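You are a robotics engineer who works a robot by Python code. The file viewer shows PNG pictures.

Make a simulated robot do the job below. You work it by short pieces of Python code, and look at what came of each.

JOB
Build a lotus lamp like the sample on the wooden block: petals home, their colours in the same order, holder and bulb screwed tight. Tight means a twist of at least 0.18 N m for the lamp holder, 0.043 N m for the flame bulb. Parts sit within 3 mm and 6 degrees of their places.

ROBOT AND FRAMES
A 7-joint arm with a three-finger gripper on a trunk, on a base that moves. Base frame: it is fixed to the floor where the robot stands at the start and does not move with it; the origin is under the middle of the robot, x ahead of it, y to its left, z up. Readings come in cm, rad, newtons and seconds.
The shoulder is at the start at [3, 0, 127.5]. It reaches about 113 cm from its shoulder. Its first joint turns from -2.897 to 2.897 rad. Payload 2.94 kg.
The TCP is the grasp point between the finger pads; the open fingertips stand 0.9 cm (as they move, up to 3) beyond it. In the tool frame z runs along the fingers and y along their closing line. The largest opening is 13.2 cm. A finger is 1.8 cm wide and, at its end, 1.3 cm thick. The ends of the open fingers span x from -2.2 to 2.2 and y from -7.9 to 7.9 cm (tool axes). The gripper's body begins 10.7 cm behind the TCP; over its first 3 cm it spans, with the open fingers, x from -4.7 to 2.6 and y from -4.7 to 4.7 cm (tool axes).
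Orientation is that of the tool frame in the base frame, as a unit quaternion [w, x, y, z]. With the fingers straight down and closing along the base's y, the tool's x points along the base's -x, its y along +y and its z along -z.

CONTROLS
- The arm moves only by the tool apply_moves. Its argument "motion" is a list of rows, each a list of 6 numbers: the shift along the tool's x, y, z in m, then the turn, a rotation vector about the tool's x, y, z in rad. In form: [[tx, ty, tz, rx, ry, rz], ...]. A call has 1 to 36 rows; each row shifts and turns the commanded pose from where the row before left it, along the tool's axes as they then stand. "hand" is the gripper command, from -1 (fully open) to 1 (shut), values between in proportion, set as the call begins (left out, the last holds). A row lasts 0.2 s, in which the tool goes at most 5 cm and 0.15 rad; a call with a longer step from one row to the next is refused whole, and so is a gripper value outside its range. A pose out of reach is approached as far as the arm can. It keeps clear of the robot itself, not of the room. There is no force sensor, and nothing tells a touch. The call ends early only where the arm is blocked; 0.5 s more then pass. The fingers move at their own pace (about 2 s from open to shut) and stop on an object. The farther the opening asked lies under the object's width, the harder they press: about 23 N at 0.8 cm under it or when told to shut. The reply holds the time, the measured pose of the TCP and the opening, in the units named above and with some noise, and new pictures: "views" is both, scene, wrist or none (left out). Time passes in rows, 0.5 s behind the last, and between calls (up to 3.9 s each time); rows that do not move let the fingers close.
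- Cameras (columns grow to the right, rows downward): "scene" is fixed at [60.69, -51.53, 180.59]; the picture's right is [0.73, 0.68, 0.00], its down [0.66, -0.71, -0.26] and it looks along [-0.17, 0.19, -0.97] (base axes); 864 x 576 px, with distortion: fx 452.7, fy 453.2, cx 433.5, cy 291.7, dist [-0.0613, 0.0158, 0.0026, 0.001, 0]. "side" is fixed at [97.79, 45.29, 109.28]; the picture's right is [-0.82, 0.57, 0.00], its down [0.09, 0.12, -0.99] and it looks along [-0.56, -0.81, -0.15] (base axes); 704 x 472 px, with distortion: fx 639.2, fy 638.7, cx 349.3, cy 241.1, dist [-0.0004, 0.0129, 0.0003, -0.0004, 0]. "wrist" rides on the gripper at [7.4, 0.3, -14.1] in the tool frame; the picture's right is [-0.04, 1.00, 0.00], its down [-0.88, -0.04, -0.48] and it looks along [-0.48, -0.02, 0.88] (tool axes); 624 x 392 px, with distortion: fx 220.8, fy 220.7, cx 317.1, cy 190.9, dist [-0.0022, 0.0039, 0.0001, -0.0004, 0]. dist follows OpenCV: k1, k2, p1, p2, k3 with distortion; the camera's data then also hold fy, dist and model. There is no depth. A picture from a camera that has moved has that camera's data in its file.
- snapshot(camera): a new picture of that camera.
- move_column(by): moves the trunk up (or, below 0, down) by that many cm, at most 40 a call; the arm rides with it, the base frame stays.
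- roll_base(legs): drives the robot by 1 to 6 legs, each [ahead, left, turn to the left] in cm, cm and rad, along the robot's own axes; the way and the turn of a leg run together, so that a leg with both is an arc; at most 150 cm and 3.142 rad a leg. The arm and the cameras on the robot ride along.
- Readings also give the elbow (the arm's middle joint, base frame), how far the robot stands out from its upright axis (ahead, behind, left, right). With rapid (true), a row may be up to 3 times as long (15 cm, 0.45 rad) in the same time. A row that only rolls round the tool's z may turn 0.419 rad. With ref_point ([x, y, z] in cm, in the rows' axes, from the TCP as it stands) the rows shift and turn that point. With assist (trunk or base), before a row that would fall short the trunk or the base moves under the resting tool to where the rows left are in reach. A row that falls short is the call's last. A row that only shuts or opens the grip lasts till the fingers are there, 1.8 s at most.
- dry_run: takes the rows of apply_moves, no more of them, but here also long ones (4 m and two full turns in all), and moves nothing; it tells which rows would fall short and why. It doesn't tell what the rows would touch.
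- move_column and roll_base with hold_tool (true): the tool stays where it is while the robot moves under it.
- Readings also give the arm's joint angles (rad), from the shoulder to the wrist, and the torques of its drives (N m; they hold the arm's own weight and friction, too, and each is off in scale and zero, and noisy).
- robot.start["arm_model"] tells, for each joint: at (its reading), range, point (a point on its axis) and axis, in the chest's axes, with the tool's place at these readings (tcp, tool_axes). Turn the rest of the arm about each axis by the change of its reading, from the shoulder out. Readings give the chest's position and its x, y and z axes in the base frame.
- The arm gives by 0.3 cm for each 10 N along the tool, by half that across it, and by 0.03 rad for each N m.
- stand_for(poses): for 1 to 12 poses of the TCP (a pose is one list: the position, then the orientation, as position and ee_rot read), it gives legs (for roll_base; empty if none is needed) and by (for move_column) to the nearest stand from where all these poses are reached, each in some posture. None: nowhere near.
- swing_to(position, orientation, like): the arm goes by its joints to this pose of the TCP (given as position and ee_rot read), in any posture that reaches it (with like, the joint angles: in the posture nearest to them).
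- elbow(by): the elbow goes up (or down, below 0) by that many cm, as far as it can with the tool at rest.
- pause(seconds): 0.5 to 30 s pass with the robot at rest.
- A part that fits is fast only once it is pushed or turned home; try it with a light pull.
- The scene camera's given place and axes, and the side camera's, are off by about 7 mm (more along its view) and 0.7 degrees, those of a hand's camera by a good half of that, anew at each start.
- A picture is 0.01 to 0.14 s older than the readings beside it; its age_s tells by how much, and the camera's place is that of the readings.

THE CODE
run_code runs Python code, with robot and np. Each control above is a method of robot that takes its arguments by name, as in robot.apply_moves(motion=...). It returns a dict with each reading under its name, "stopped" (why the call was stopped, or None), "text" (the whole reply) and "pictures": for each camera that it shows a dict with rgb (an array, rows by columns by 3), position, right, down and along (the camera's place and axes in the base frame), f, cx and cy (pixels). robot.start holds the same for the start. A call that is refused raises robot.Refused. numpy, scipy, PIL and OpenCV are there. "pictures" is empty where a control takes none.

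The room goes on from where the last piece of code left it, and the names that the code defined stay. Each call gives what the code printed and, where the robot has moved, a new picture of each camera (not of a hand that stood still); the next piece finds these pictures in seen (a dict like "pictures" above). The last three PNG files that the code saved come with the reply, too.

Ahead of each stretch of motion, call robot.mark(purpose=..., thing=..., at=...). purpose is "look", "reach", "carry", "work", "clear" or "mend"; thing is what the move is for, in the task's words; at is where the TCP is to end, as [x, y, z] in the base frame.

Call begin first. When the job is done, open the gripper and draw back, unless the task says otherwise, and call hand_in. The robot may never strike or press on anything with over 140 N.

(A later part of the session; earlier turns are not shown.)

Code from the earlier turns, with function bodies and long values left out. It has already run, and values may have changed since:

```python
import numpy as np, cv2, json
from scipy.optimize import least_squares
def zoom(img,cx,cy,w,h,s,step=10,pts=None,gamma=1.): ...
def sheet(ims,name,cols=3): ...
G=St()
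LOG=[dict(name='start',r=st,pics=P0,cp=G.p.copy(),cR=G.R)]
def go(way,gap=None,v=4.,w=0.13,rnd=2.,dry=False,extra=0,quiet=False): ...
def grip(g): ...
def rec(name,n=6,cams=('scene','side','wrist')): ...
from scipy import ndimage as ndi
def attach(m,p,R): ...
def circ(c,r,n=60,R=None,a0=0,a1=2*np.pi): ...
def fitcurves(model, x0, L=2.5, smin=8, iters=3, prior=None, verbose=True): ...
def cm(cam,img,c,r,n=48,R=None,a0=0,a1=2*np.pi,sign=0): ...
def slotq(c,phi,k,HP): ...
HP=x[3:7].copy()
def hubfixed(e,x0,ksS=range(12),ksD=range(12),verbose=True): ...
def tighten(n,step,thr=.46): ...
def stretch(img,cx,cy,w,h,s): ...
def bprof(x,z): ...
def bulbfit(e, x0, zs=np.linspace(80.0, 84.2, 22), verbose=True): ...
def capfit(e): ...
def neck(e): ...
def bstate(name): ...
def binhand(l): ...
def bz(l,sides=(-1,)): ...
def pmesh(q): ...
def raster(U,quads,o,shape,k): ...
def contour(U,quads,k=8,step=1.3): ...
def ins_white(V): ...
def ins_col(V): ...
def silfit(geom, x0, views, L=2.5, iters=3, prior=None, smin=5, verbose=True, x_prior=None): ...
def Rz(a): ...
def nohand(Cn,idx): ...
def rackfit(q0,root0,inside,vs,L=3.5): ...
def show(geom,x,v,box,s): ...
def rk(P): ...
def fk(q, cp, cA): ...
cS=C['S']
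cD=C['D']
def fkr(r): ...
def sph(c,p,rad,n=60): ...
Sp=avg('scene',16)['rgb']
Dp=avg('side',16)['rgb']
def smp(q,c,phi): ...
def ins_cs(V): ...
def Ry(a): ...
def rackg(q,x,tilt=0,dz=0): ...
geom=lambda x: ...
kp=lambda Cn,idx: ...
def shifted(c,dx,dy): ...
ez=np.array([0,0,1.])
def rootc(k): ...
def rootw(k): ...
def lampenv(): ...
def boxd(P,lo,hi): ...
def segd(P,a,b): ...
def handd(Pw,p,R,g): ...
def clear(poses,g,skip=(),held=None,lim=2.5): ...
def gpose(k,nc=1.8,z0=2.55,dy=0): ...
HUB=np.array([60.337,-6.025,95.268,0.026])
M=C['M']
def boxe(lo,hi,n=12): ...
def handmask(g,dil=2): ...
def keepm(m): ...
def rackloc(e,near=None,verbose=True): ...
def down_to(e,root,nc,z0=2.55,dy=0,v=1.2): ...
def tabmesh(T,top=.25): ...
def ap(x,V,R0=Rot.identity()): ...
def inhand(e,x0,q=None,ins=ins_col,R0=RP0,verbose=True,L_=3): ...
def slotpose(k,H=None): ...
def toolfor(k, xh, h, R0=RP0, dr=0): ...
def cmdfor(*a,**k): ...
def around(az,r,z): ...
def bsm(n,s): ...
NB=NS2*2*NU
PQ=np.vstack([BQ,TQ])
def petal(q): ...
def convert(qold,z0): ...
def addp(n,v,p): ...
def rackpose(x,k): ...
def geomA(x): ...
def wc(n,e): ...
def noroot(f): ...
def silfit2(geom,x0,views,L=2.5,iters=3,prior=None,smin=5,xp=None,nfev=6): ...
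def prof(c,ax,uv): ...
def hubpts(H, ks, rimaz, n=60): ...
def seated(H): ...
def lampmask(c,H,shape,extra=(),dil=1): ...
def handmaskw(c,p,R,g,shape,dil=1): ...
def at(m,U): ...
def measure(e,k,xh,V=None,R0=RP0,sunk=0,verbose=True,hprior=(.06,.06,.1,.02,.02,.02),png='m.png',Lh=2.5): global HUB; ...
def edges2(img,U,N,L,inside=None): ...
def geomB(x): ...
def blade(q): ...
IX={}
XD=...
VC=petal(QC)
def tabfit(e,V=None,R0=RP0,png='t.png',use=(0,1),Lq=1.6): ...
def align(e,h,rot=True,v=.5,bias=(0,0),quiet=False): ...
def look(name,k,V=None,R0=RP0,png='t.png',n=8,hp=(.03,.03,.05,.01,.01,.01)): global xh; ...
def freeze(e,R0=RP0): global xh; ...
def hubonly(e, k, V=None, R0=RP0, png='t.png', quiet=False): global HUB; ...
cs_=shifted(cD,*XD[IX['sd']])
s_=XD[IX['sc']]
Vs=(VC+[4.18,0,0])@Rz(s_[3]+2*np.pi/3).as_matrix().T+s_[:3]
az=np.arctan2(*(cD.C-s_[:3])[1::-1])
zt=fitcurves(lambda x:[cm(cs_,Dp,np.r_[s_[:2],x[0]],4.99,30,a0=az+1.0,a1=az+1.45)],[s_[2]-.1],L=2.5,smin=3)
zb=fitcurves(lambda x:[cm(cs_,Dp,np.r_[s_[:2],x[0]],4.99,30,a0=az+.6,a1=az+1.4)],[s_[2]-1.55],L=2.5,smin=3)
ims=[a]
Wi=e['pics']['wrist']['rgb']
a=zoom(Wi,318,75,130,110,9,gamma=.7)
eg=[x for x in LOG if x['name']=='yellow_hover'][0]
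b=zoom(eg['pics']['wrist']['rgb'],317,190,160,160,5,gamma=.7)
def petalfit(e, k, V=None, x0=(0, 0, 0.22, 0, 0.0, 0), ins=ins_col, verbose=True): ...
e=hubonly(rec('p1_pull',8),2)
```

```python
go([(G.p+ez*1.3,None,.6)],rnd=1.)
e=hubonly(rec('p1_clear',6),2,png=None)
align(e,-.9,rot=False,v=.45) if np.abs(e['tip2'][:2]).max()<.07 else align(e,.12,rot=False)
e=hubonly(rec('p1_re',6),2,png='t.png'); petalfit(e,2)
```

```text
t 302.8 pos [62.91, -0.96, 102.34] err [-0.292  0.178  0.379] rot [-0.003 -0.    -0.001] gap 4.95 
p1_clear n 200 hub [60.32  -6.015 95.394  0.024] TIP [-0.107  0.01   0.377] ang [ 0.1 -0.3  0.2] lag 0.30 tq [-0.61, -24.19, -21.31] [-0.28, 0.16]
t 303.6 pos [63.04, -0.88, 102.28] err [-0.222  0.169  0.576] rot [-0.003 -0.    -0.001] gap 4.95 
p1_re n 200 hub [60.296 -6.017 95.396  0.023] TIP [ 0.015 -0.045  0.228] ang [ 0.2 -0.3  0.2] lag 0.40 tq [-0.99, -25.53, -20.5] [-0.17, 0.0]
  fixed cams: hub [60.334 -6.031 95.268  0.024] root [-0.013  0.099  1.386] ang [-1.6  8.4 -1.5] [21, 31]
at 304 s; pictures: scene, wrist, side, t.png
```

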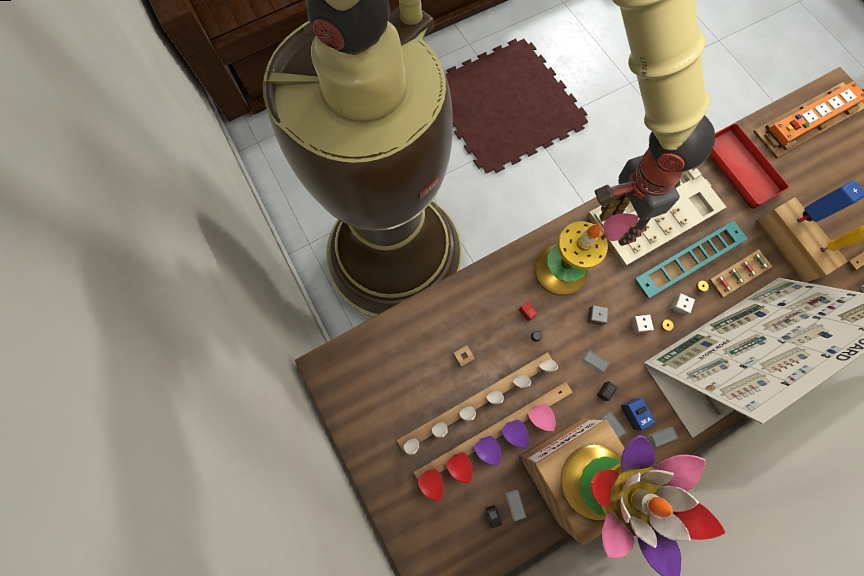

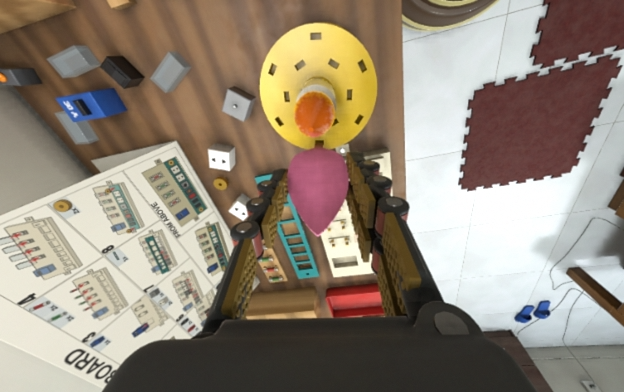

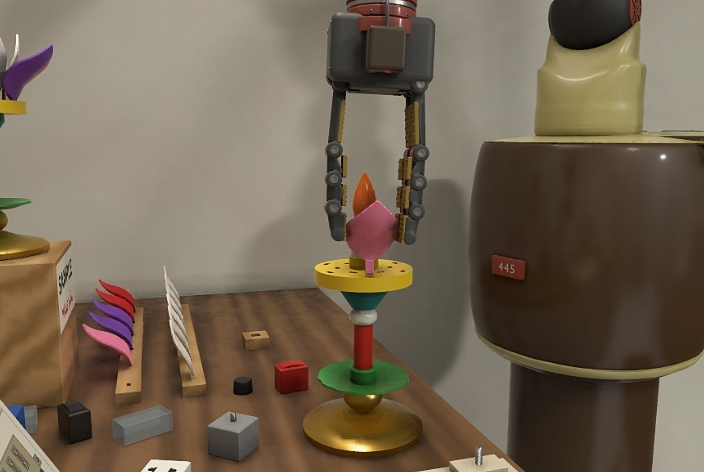

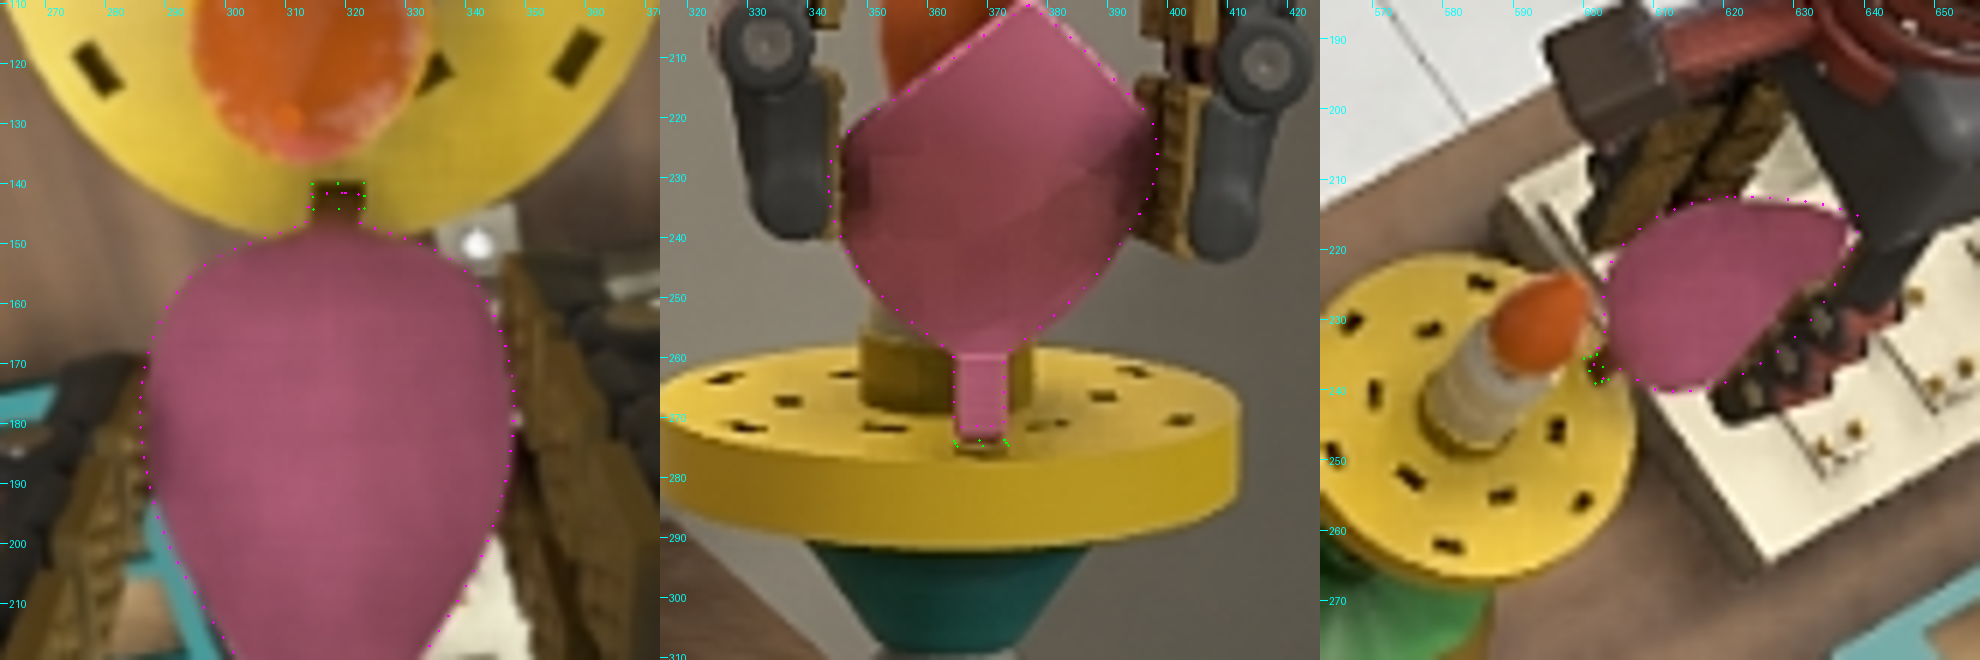

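```python
ps,Rs=slotpose(2); er=Rs.apply([1,0,0]); et=Rs.apply([0,1,0])
go([(G.p-ez*1.5+et*.03,None,.45)],rnd=1.)
e=hubonly(rec('p1_a',6),2,png=None); petalfit(e,2)
for i in range(2):
    go([(G.p-ez*.32-er*(.15+.5*np.clip(e['tip2'][0],-.1,.1)),None,.2)],rnd=1.,quiet=True)
    e=hubonly(rec('p1_b%d'%i,6),2,png=None); x=petalfit(e,2)
    if x[2]<.22: break
sheet([zoom(x['pics']['side']['rgb'],369,268,44,44,15) for x in LOG[-3:]],'u.png')
```

```text
t 304.8 pos [62.85, -0.7, 100.99] err [-0.386  0.335  0.786] rot [-0.004  0.002 -0.001] gap 4.95 
p1_a n 196 hub [60.31  -6.001 95.388  0.025] TIP [ 0.004  0.001 -1.086] ang [ 0.1 -0.2  0.2] lag 0.59 tq [0.01, -23.19, -17.86] [-0.15, 0.1]
  fixed cams: hub [60.336 -6.035 95.267  0.024] root [0.02  0.041 0.304] ang [-0.3 -0.4  0.2] [70, 26]
p1_b0 n 196 hub [60.29  -5.997 95.385  0.024] TIP [ 0.079 -0.    -1.114] ang [ 0.  -0.4  0.2] lag 0.88 tq [2.0, -20.15, -15.3] [-0.77, 0.12]
  fixed cams: hub [60.334 -6.037 95.266  0.023] root [0.039 0.068 0.291] ang [0.3 0.1 0.4] [70, 28]
p1_b1 n 195 hub [60.283 -6.005 95.34   0.023] TIP [ 0.044 -0.096 -1.152] ang [ 0.1 -0.7  0.3] lag 1.17 tq [1.74, -17.22, -11.53] [-1.06, 0.67]
  fixed cams: hub [60.337 -6.037 95.266  0.022] root [-0.005 -0.026  0.299] ang [0.1 0.6 0. ] [69, 27]
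at 306 s; pictures: scene, wrist, side, u.png
```

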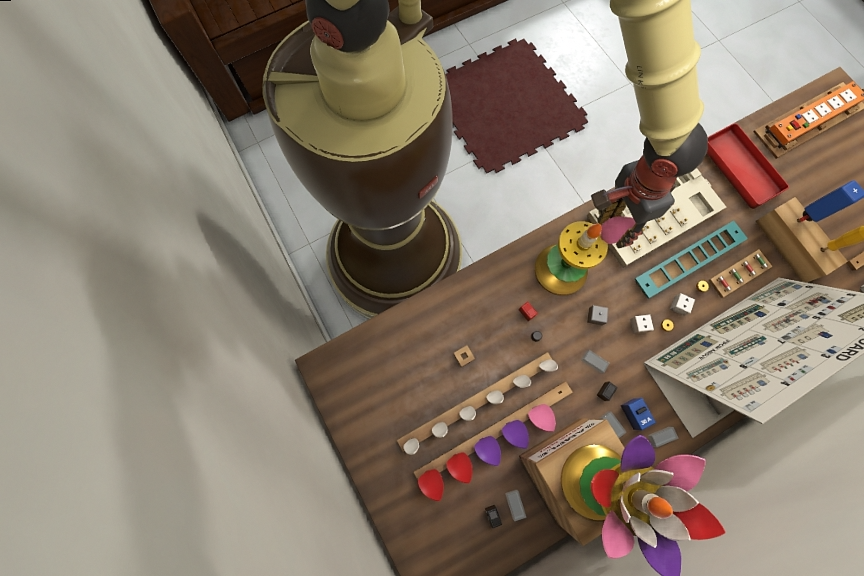

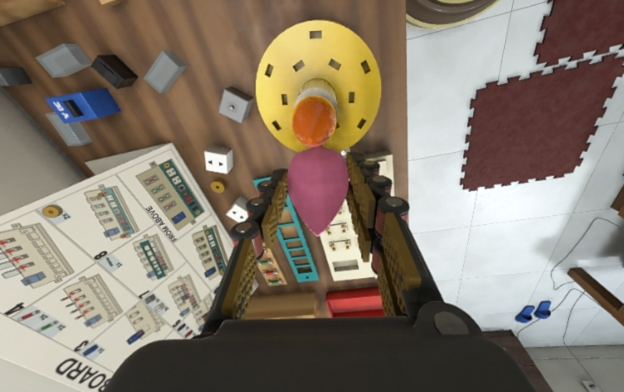

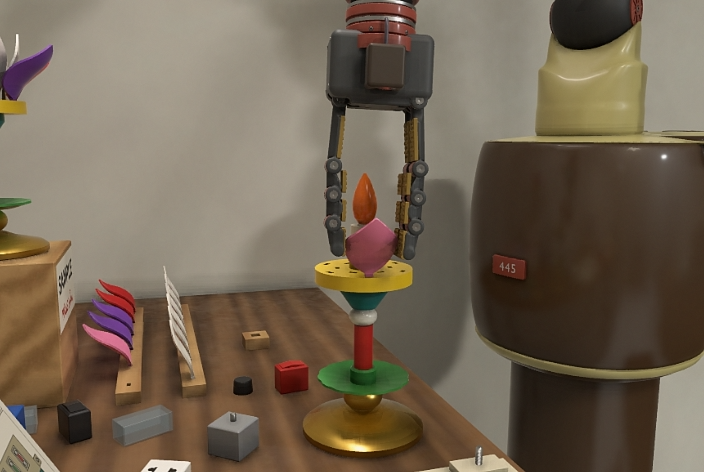

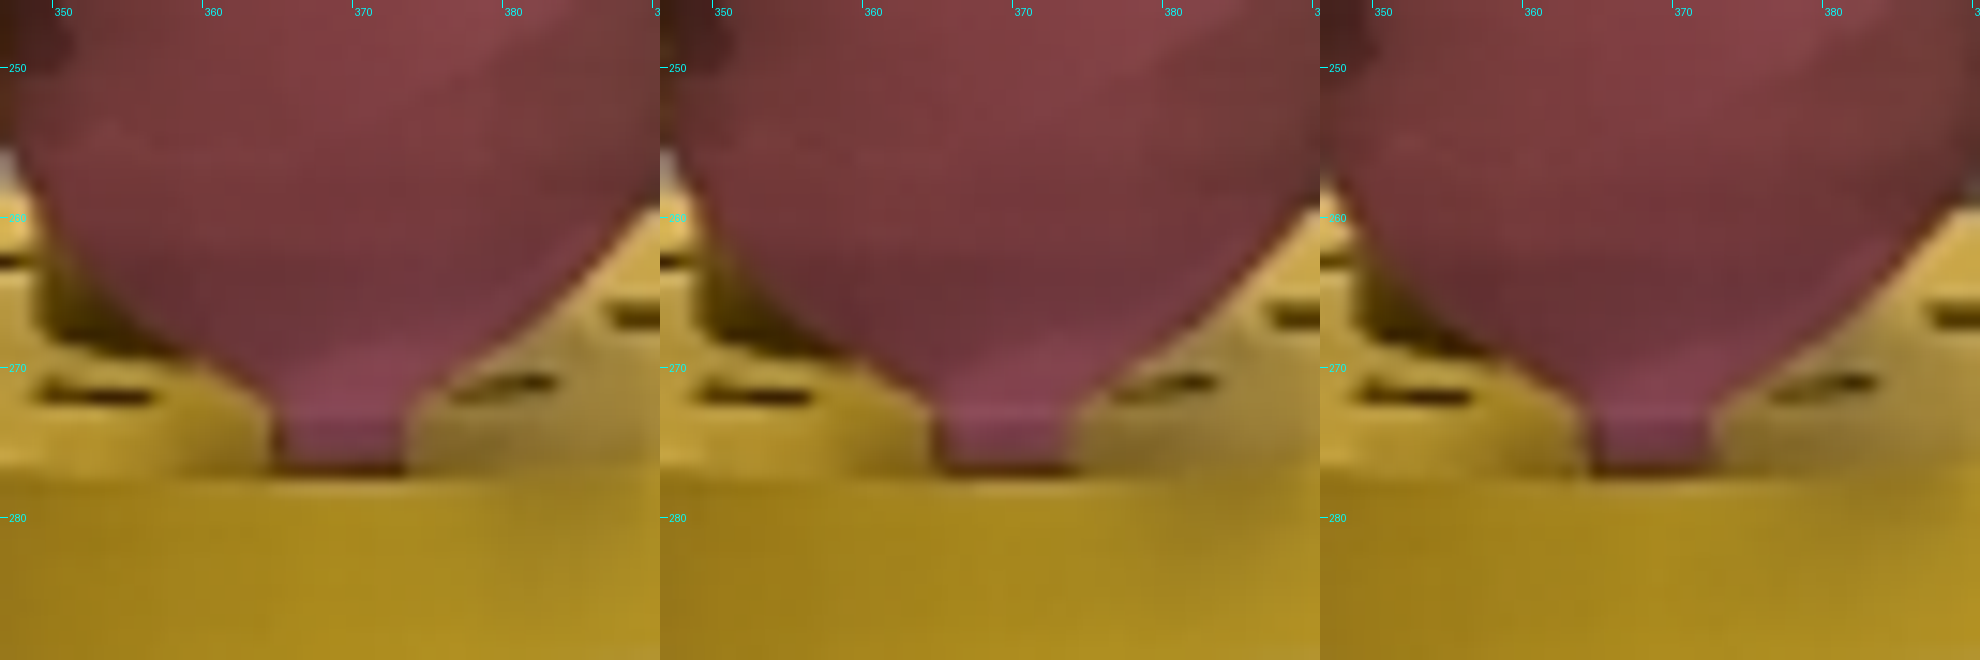

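```python
from scipy.optimize import minimize
def slotpatch(e,k,depth,sig,ss=8,rad=9,dxy=(0,0),grow=0):
    c=attach(M,*e['T']); H=e['hub']; p,er_,et_=slotq(H[:3],H[3],k,HP); Q=np.array([p+a*er_*(HP[3]/2+grow)+b*et_*(HP[2]/2+grow) for a,b in[(-1,-1),(1,-1),(1,1),(-1,1)]])
    u0=np.round(c.proj(p)).astype(int)-rad; n=2*rad+1; yy,xx=np.mgrid[0:n*ss,0:n*ss]; X=(xx+.5)/ss-.5+u0[0]-dxy[0]; Y=(yy+.5)/ss-.5+u0[1]-dxy[1]
    def cov(U):
        d=np.full(X.shape,9.); cc=U.mean(0)
        for i in range(4):
            a,b=U[i],U[(i+1)%4]; nn=np.array([b[1]-a[1],a[0]-b[0]]); nn/=np.linalg.norm(nn); nn*=np.sign((cc-a)@nn); d=np.minimum(d,(X-a[0])*nn[0]+(Y-a[1])*nn[1])
        return np.clip(d*ss+.5,0,1)
    m=cov(c.proj(Q)); f=cov(c.proj(Q-ez*depth))*m
    ds=lambda a,s:ndi.gaussian_filter(a,s*ss).reshape(n,ss,n,ss).mean((1,3))
    o=lambda a:ds(a,sig[0])*(1+sig[1])-sig[1]*ds(a,sig[2])
    return o(m-f),o(f),e['pics']['wrist']['rgb'][u0[1]:u0[1]+n,u0[0]:u0[0]+n].astype(float)@[.3,.59,.11]
def slotres(e,k,depth,sig,dxy,grow):
    w,f,I=slotpatch(e,k,depth,sig,dxy=dxy,grow=grow); n=len(I); yy,xx=np.mgrid[-1:1:n*1j,-1:1:n*1j]; ok=(xx**2+yy**2<.85).ravel()
    A=np.stack([1-w-f,(1-w-f)*xx,(1-w-f)*yy,w,f],-1).reshape(-1,5)[ok]; co=np.linalg.lstsq(A,I.ravel()[ok],rcond=None)[0]; return I.ravel()[ok]-A@co,co
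es=[x for x in LOG if x['name'] in('p1_hover','p1_near2','p1_in','p1_in2','p1_pull')]
for e in es:
    ks=[5,6,7,9,10,11]
    f=lambda y:np.concatenate([slotres(e,k,y[0],(y[1],y[2],1.2),y[4+2*i:6+2*i],y[3])[0] for i,k in enumerate(ks)])
    s=least_squares(f,np.r_[1.1,.5,.3,0,np.zeros(12)],diff_step=None,x_scale=[.1,.1,.1,.01]+[.1]*12,max_nfev=12); y=s.x
    print(e['name'],y[:4].round(3),'rms',s.fun.std().round(2),[slotres(e,k,y[0],(y[1],y[2],1.2),y[4+2*i:6+2*i],y[3])[1][[0,3,4]].round() for i,k in enumerate(ks)][:4])
```

```text
p1_hover [1.028 0.607 0.331 0.004] rms 4.07 [array([160.,  62.,  85.]), array([164.,  60.,  68.]), array([179.,  66.,  97.]), array([187.,  54., 113.])]
p1_near2 [1.042 0.625 0.546 0.004] rms 5.24 [array([166.,  62.,  84.]), array([169.,  63.,  72.]), array([188.,  76., 102.]), array([194.,  65., 120.])]
p1_in [1.11  0.64  0.515 0.005] rms 5.08 [array([154.,  59.,  76.]), array([160.,  60.,  67.]), array([175.,  66., 100.]), array([185.,  55., 107.])]
p1_in2 [1.053 0.629 0.406 0.004] rms 5.48 [array([162.,  55.,  83.]), array([165.,  55.,  64.]), array([185.,  72., 103.]), array([194.,  51., 114.])]
p1_pull [1.082 0.641 0.436 0.005] rms 5.14 [array([158.,  62.,  78.]), array([163.,  54.,  63.]), array([181.,  73., 101.]), array([191.,  54., 111.])]
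at 306 s; pictures: none, as the robot has not moved
```

```python
go([(G.p+ez*.9+er*.36,None,.4)],rnd=1.)
e=hubonly(rec('p1_c0',8),2,png=None); x=petalfit(e,2)
if x[2]<.36:
    go([(G.p+ez*.15,None,.15)],rnd=1.)
    e=hubonly(rec('p1_c1',8),2,png=None); x=petalfit(e,2)
sheet([zoom(x['pics']['side']['rgb'],369,268,44,44,15) for x in LOG[-3:]],'u.png')
```

```text
t 307.6 pos [62.99, -0.94, 101.07] err [-0.254  0.079  0.606] rot [ 0.004 -0.    -0.003] gap 4.95 
p1_c0 n 197 hub [60.287 -6.007 95.466  0.023] TIP [ 0.058 -0.046 -1.105] ang [-0.1 -0.3  0.3] lag 0.31 tq [-2.05, -25.58, -19.7] [0.03, 0.75]
  fixed cams: hub [60.332 -6.037 95.266  0.023] root [0.011 0.021 0.384] ang [-0.3  1.  -0.2] [68, 26]
at 308 s; pictures: scene, wrist, side, u.png
```

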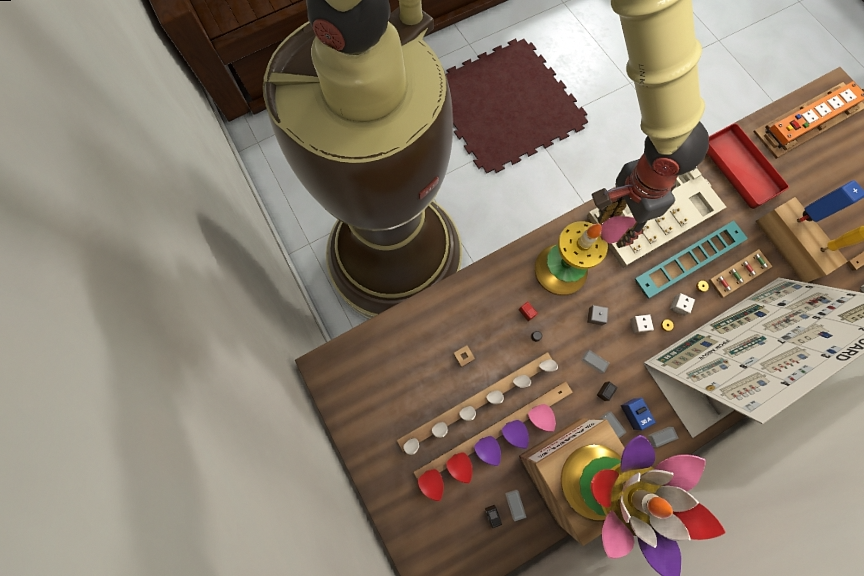

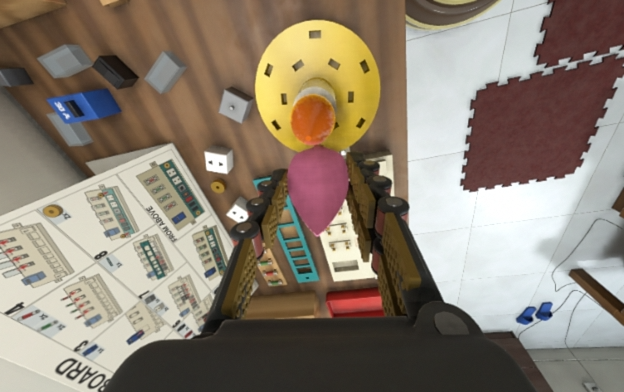

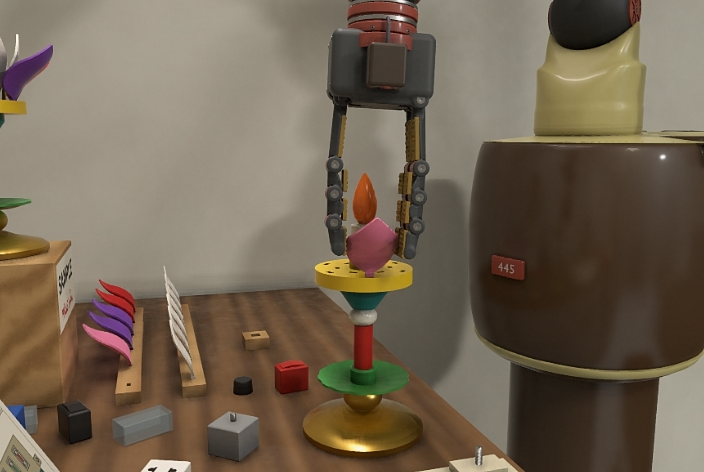

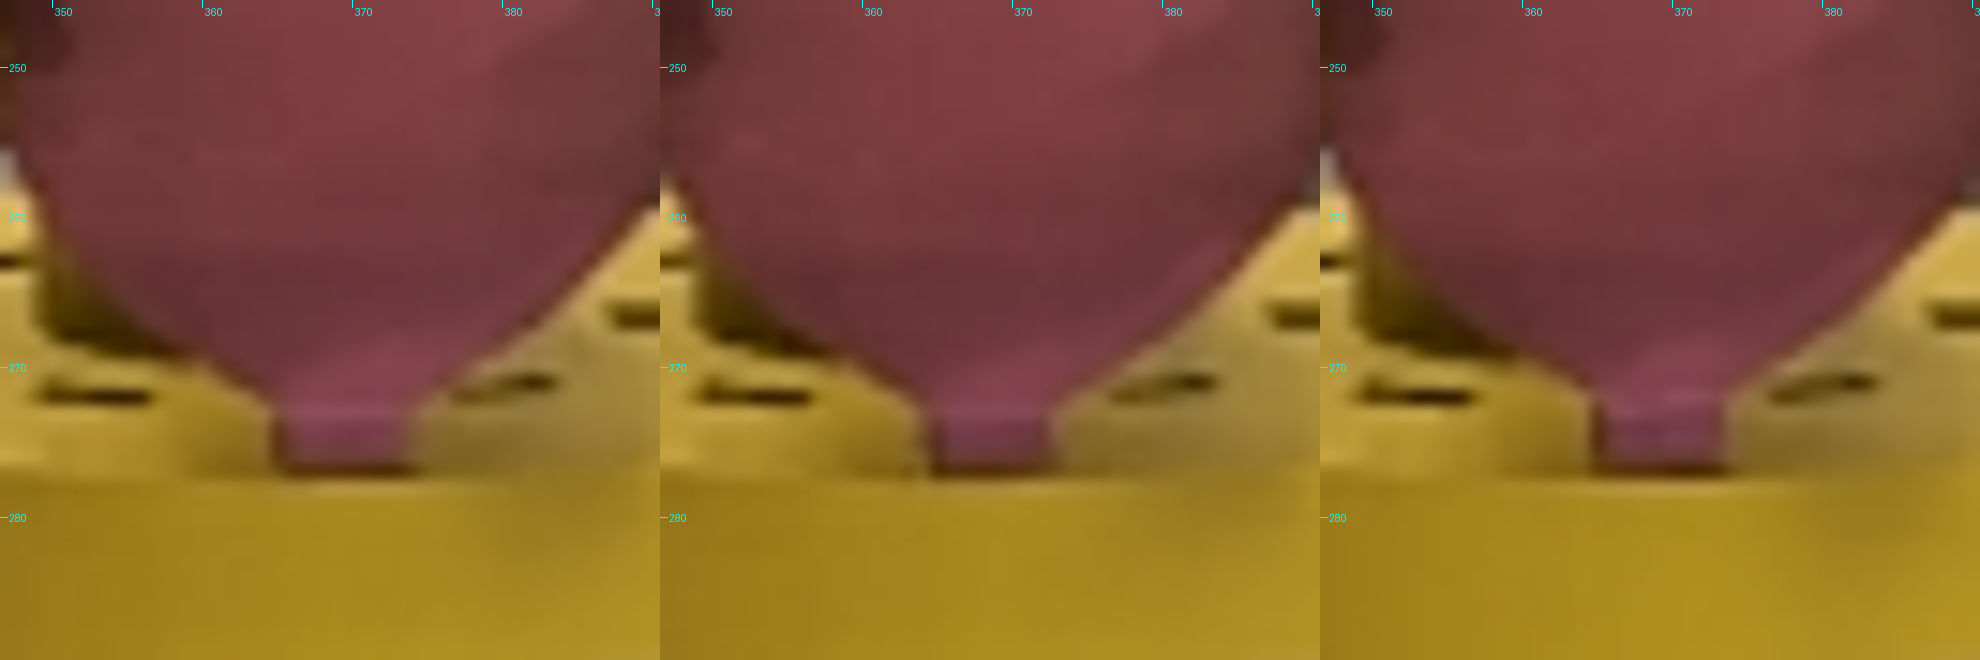

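```python
go([(G.p-ez*.36-er*.1,None,.3)],rnd=1.)
e=hubonly(rec('p1_d',8),2,png=None); x=petalfit(e,2)
grip(5.45)
e=hubonly(rec('p1_rel',8),2,png='t.png'); x=petalfit(e,2,x0=(0,0,.3,0,.04,0))
sheet([zoom(x['pics']['side']['rgb'],369,250,66,66,10) for x in LOG[-2:]]+[zoom(e['pics']['side']['rgb'],369,268,44,44,15)],'u.png')
```

```text
t 308.3 pos [62.97, -0.92, 100.88] err [-0.226  0.186  0.776] rot [ 0.004 -0.    -0.003] gap 4.95 
p1_d n 197 hub [60.29  -5.986 95.374  0.023] TIP [ 0.051 -0.047 -1.158] ang [-0.1 -0.3  0.3] lag 0.62 tq [-1.76, -21.71, -16.37] [-0.02, 0.55]
  fixed cams: hub [60.334 -6.037 95.268  0.023] root [0.02  0.043 0.307] ang [0.5 0.9 0.1] [69, 25]
t 309.5 pos [62.8, -0.85, 100.5] err [-0.396  0.256  0.396] rot [-0.002 -0.002 -0.003] gap 5.4 
p1_rel n 195 hub [60.323 -6.031 95.366  0.023] TIP [ 0.003  0.079 -1.422] ang [ 0.2 -0.3  0.4] lag 0.35 tq [-0.65, -25.54, -20.77] [-0.26, 0.11]
  fixed cams: hub [60.333 -6.038 95.268  0.023] root [0.05  0.076 0.285] ang [0.4 3.7 0.3] [73, 32]
at 310 s; pictures: scene, wrist, side, t.png, u.png
```

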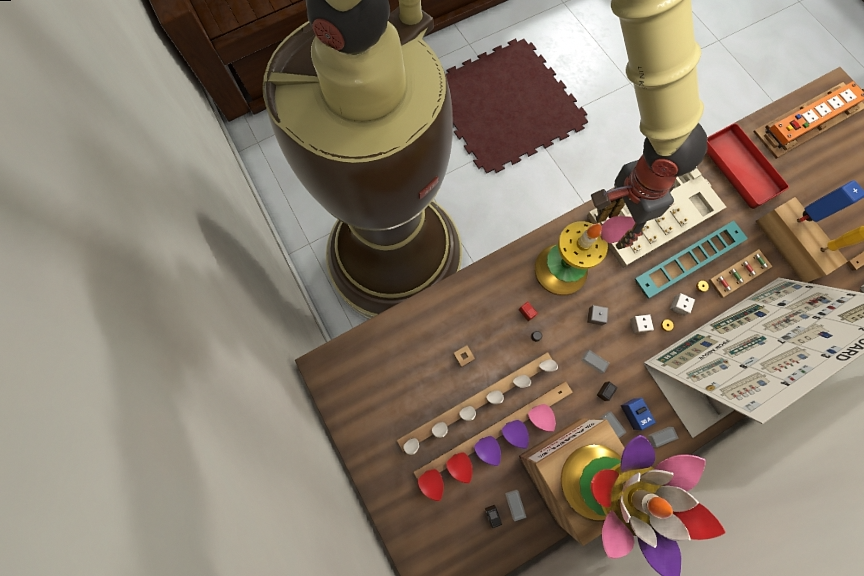

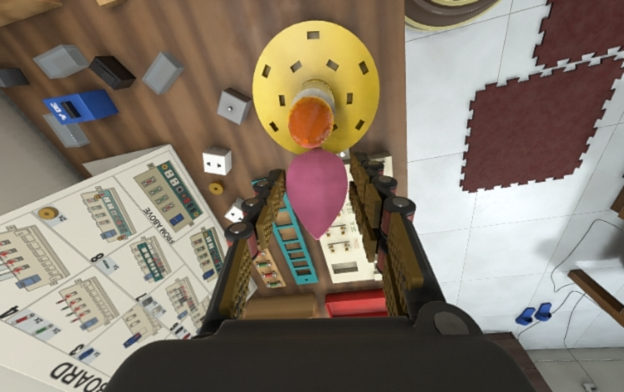

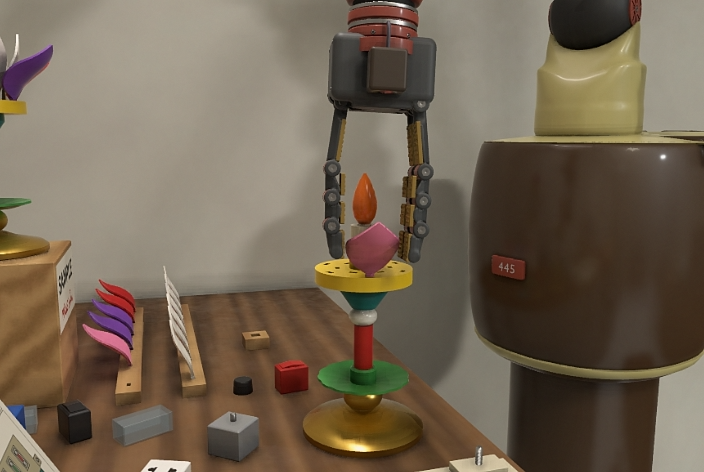

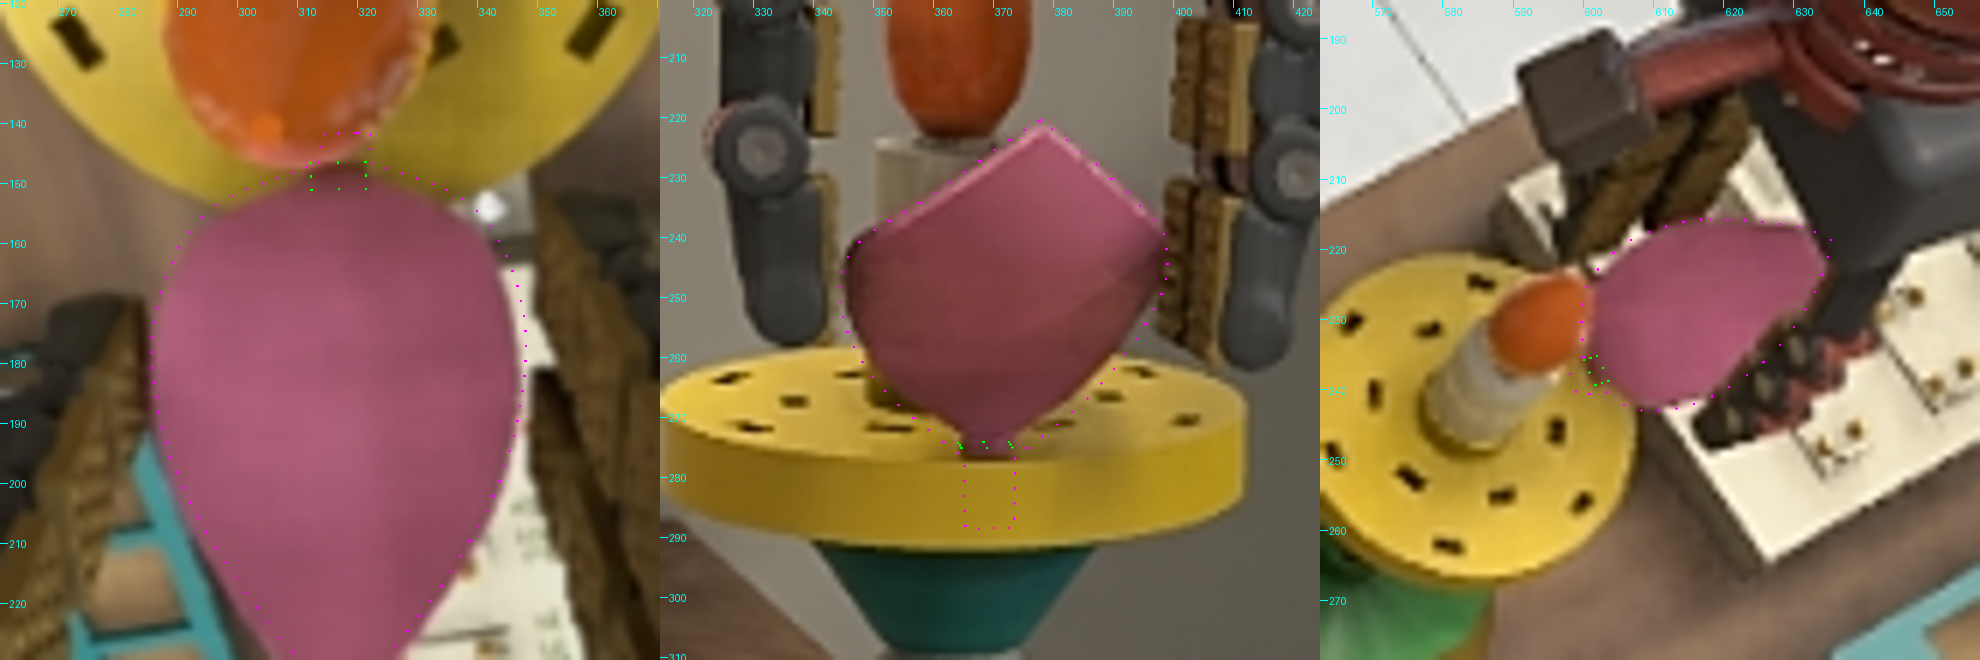

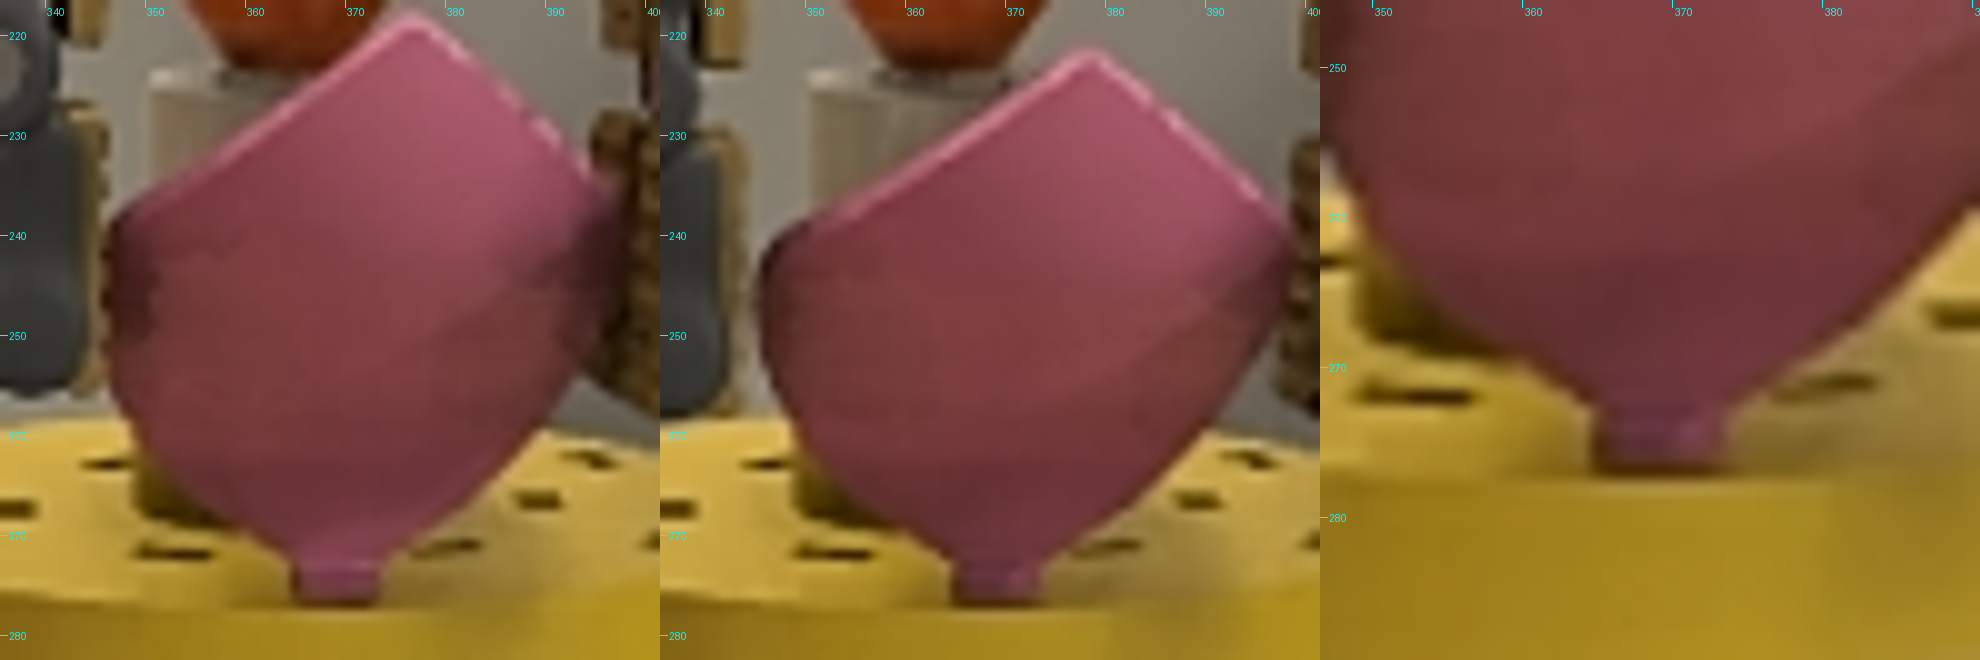

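```python
grip(4.1)
go([(G.p-ez*.75-er*.62,None,.3)],rnd=1.)
e=hubonly(rec('p1_e0',6),2,png=None); x=petalfit(e,2)
for i in range(2):
    if x[2]<.22 or np.linalg.norm(hubfixed(e,HUB,verbose=False)[:2]-[60.335,-6.036])>.1: break
    go([(G.p-ez*.33-er*(.15+np.clip(x[4]*2.5,-.12,.12)),None,.2)],rnd=1.,quiet=True)
    e=hubonly(rec('p1_e%d'%(i+1),6),2,png=None); x=petalfit(e,2)
sheet([zoom(x['pics']['side']['rgb'],369,268,44,44,15) for x in LOG[-3:]],'u.png')
```

```text
t 310.9 pos [62.8, -0.86, 100.54] err [-0.396  0.246  0.436] rot [-0.004  0.004 -0.003] gap 4.89 
t 312.2 pos [62.8, -1.24, 100.73] err [-0.099  0.41   1.376] rot [-0.007 -0.005 -0.004] gap 4.89 
p1_e0 n 192 hub [60.311 -6.022 95.385  0.023] TIP [-0.262 -0.023 -1.371] ang [ 0.3 -0.6  0.3] lag 1.16 tq [2.65, -16.83, -12.6] [-1.32, 0.35]
  fixed cams: hub [60.338 -6.041 95.264  0.022] root [0.02  0.023 0.279] ang [-0.2 -0.1  0.5] [67, 23]
p1_e1 n 189 hub [60.28  -6.024 95.381  0.023] TIP [-0.318 -0.12  -1.443] ang [ 0.1 -0.7  0.3] lag 1.42 tq [4.07, -15.69, -10.35] [-1.53, 0.89]
  fixed cams: hub [60.338 -6.046 95.267  0.021] root [ 0.008 -0.024  0.284] ang [ 0.3 -0.3  0.4] [63, 23]
p1_e2 n 187 hub [60.306 -6.038 95.418  0.022] TIP [-0.49  -0.144 -1.827] ang [-0.  -0.7  0.4] lag 1.37 tq [3.05, -15.33, -10.5] [-1.28, 0.85]
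  fixed cams: hub [60.336 -6.048 95.265  0.021] root [ 0.012 -0.034  0.292] ang [ 0.6 -0.8  1. ] [63, 19]
at 314 s; pictures: scene, wrist, side, u.png
```

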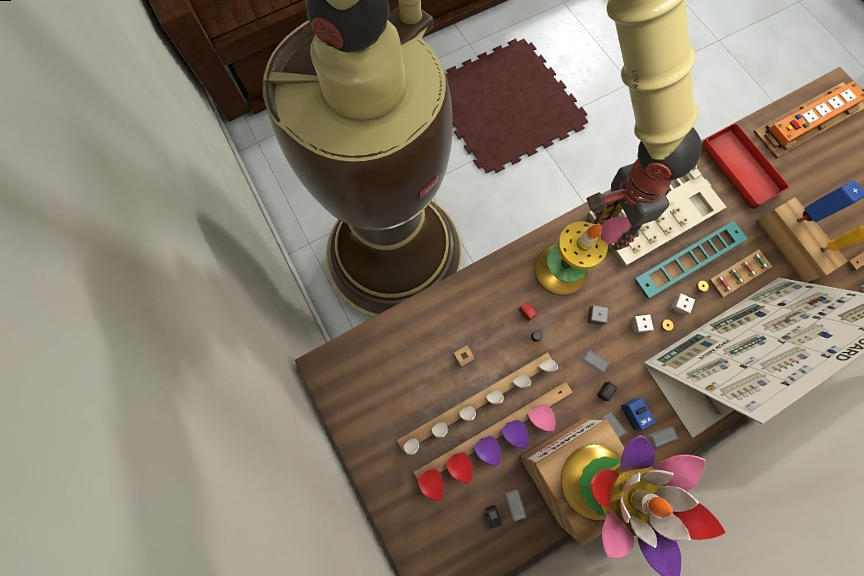

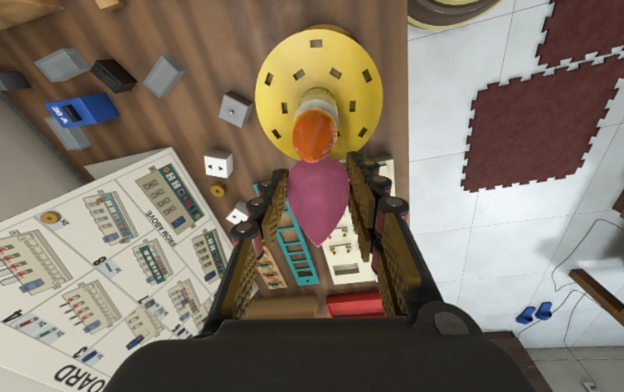

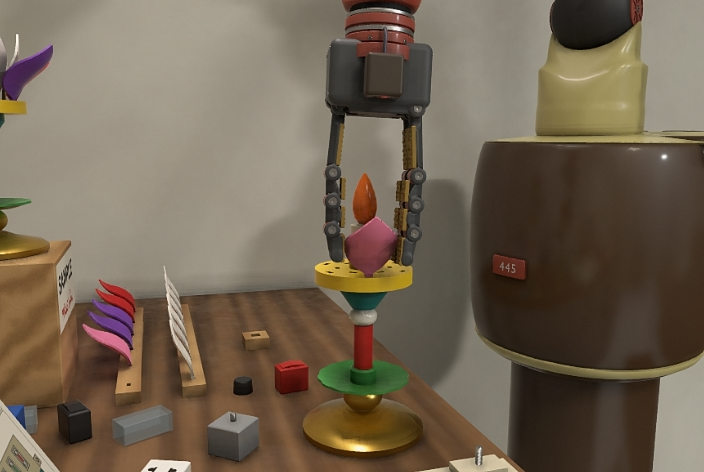

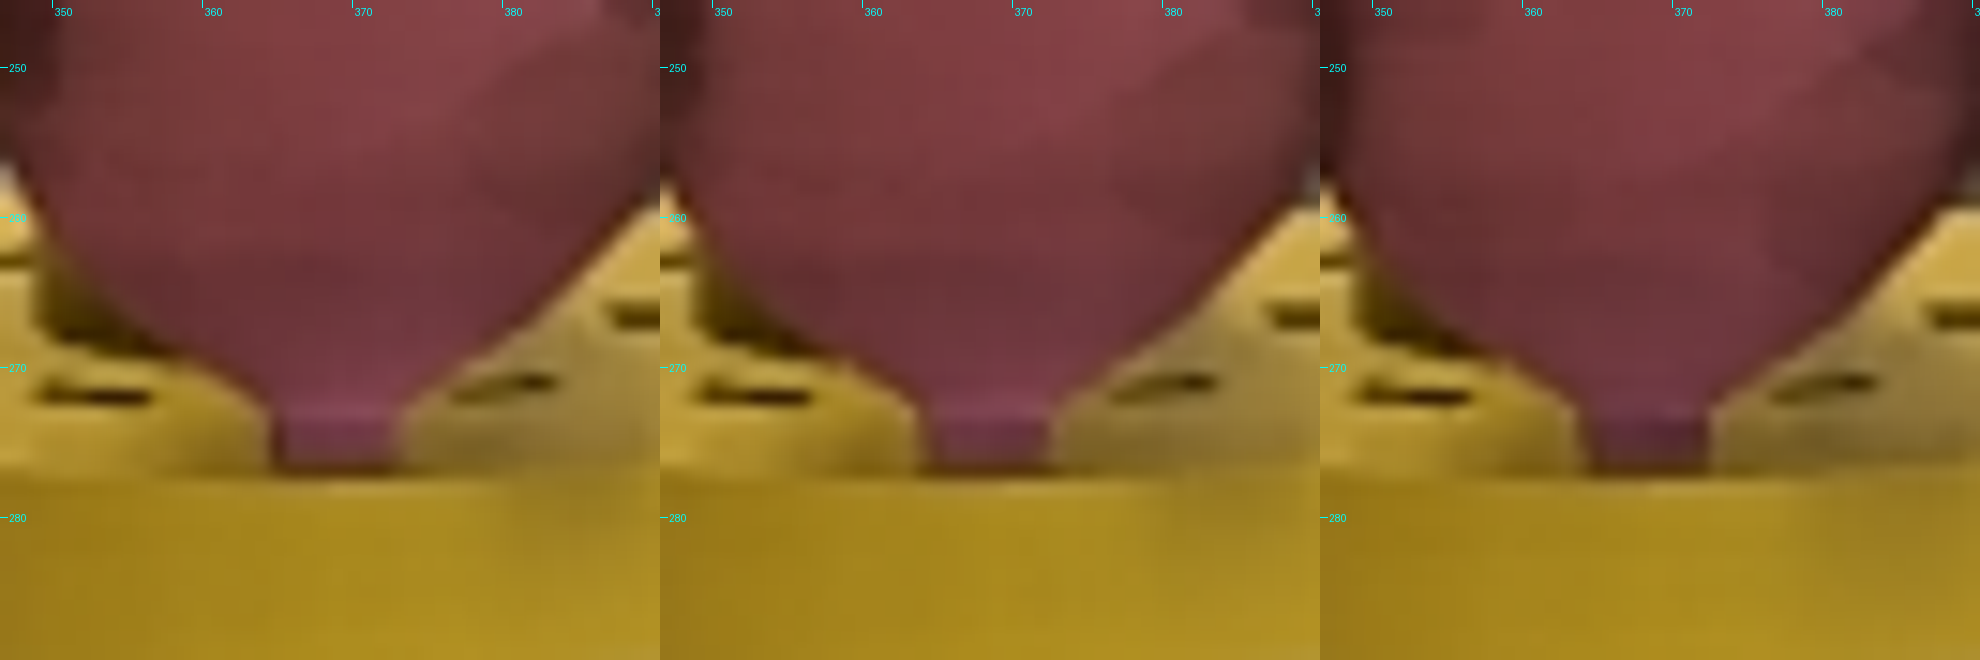

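```python
e=LOG[-1]; d=e['T'][0]-G.p-np.array([-.35,.2,.55]); print(d)
go([(G.p+d,None,.5)],rnd=1.)
robot.mark(purpose='clear',thing='pink petal',at=list((G.p+ez*6).round(1)))
grip(5.8)
e=hubonly(rec('p1_rel2',8),2,png='t.png'); x=petalfit(e,2,x0=(0,0,.3,0,.04,0))
```

```text
[0.385 0.116 0.953]
t 315.1 pos [62.79, -1.66, 100.24] err [-0.358  0.122  0.593] rot [-0.008 -0.    -0.001] gap 4.89 
t 315.9 pos [62.84, -1.64, 100.23] err [-0.308  0.142  0.583] rot [-0.006  0.001 -0.004] gap 5.74 
p1_rel2 n 185 hub [60.325 -6.001 95.379  0.022] TIP [-0.749 -0.266 -1.758] ang [ 0.4 -0.3  0.4] lag 0.47 tq [-1.21, -25.24, -20.34] [-0.25, 0.05]
  fixed cams: hub [60.335 -6.05  95.267  0.021] root [0.035 0.006 0.298] ang [3.  3.7 0.3] [76, 26]
at 316 s; pictures: scene, wrist, side, t.png
```

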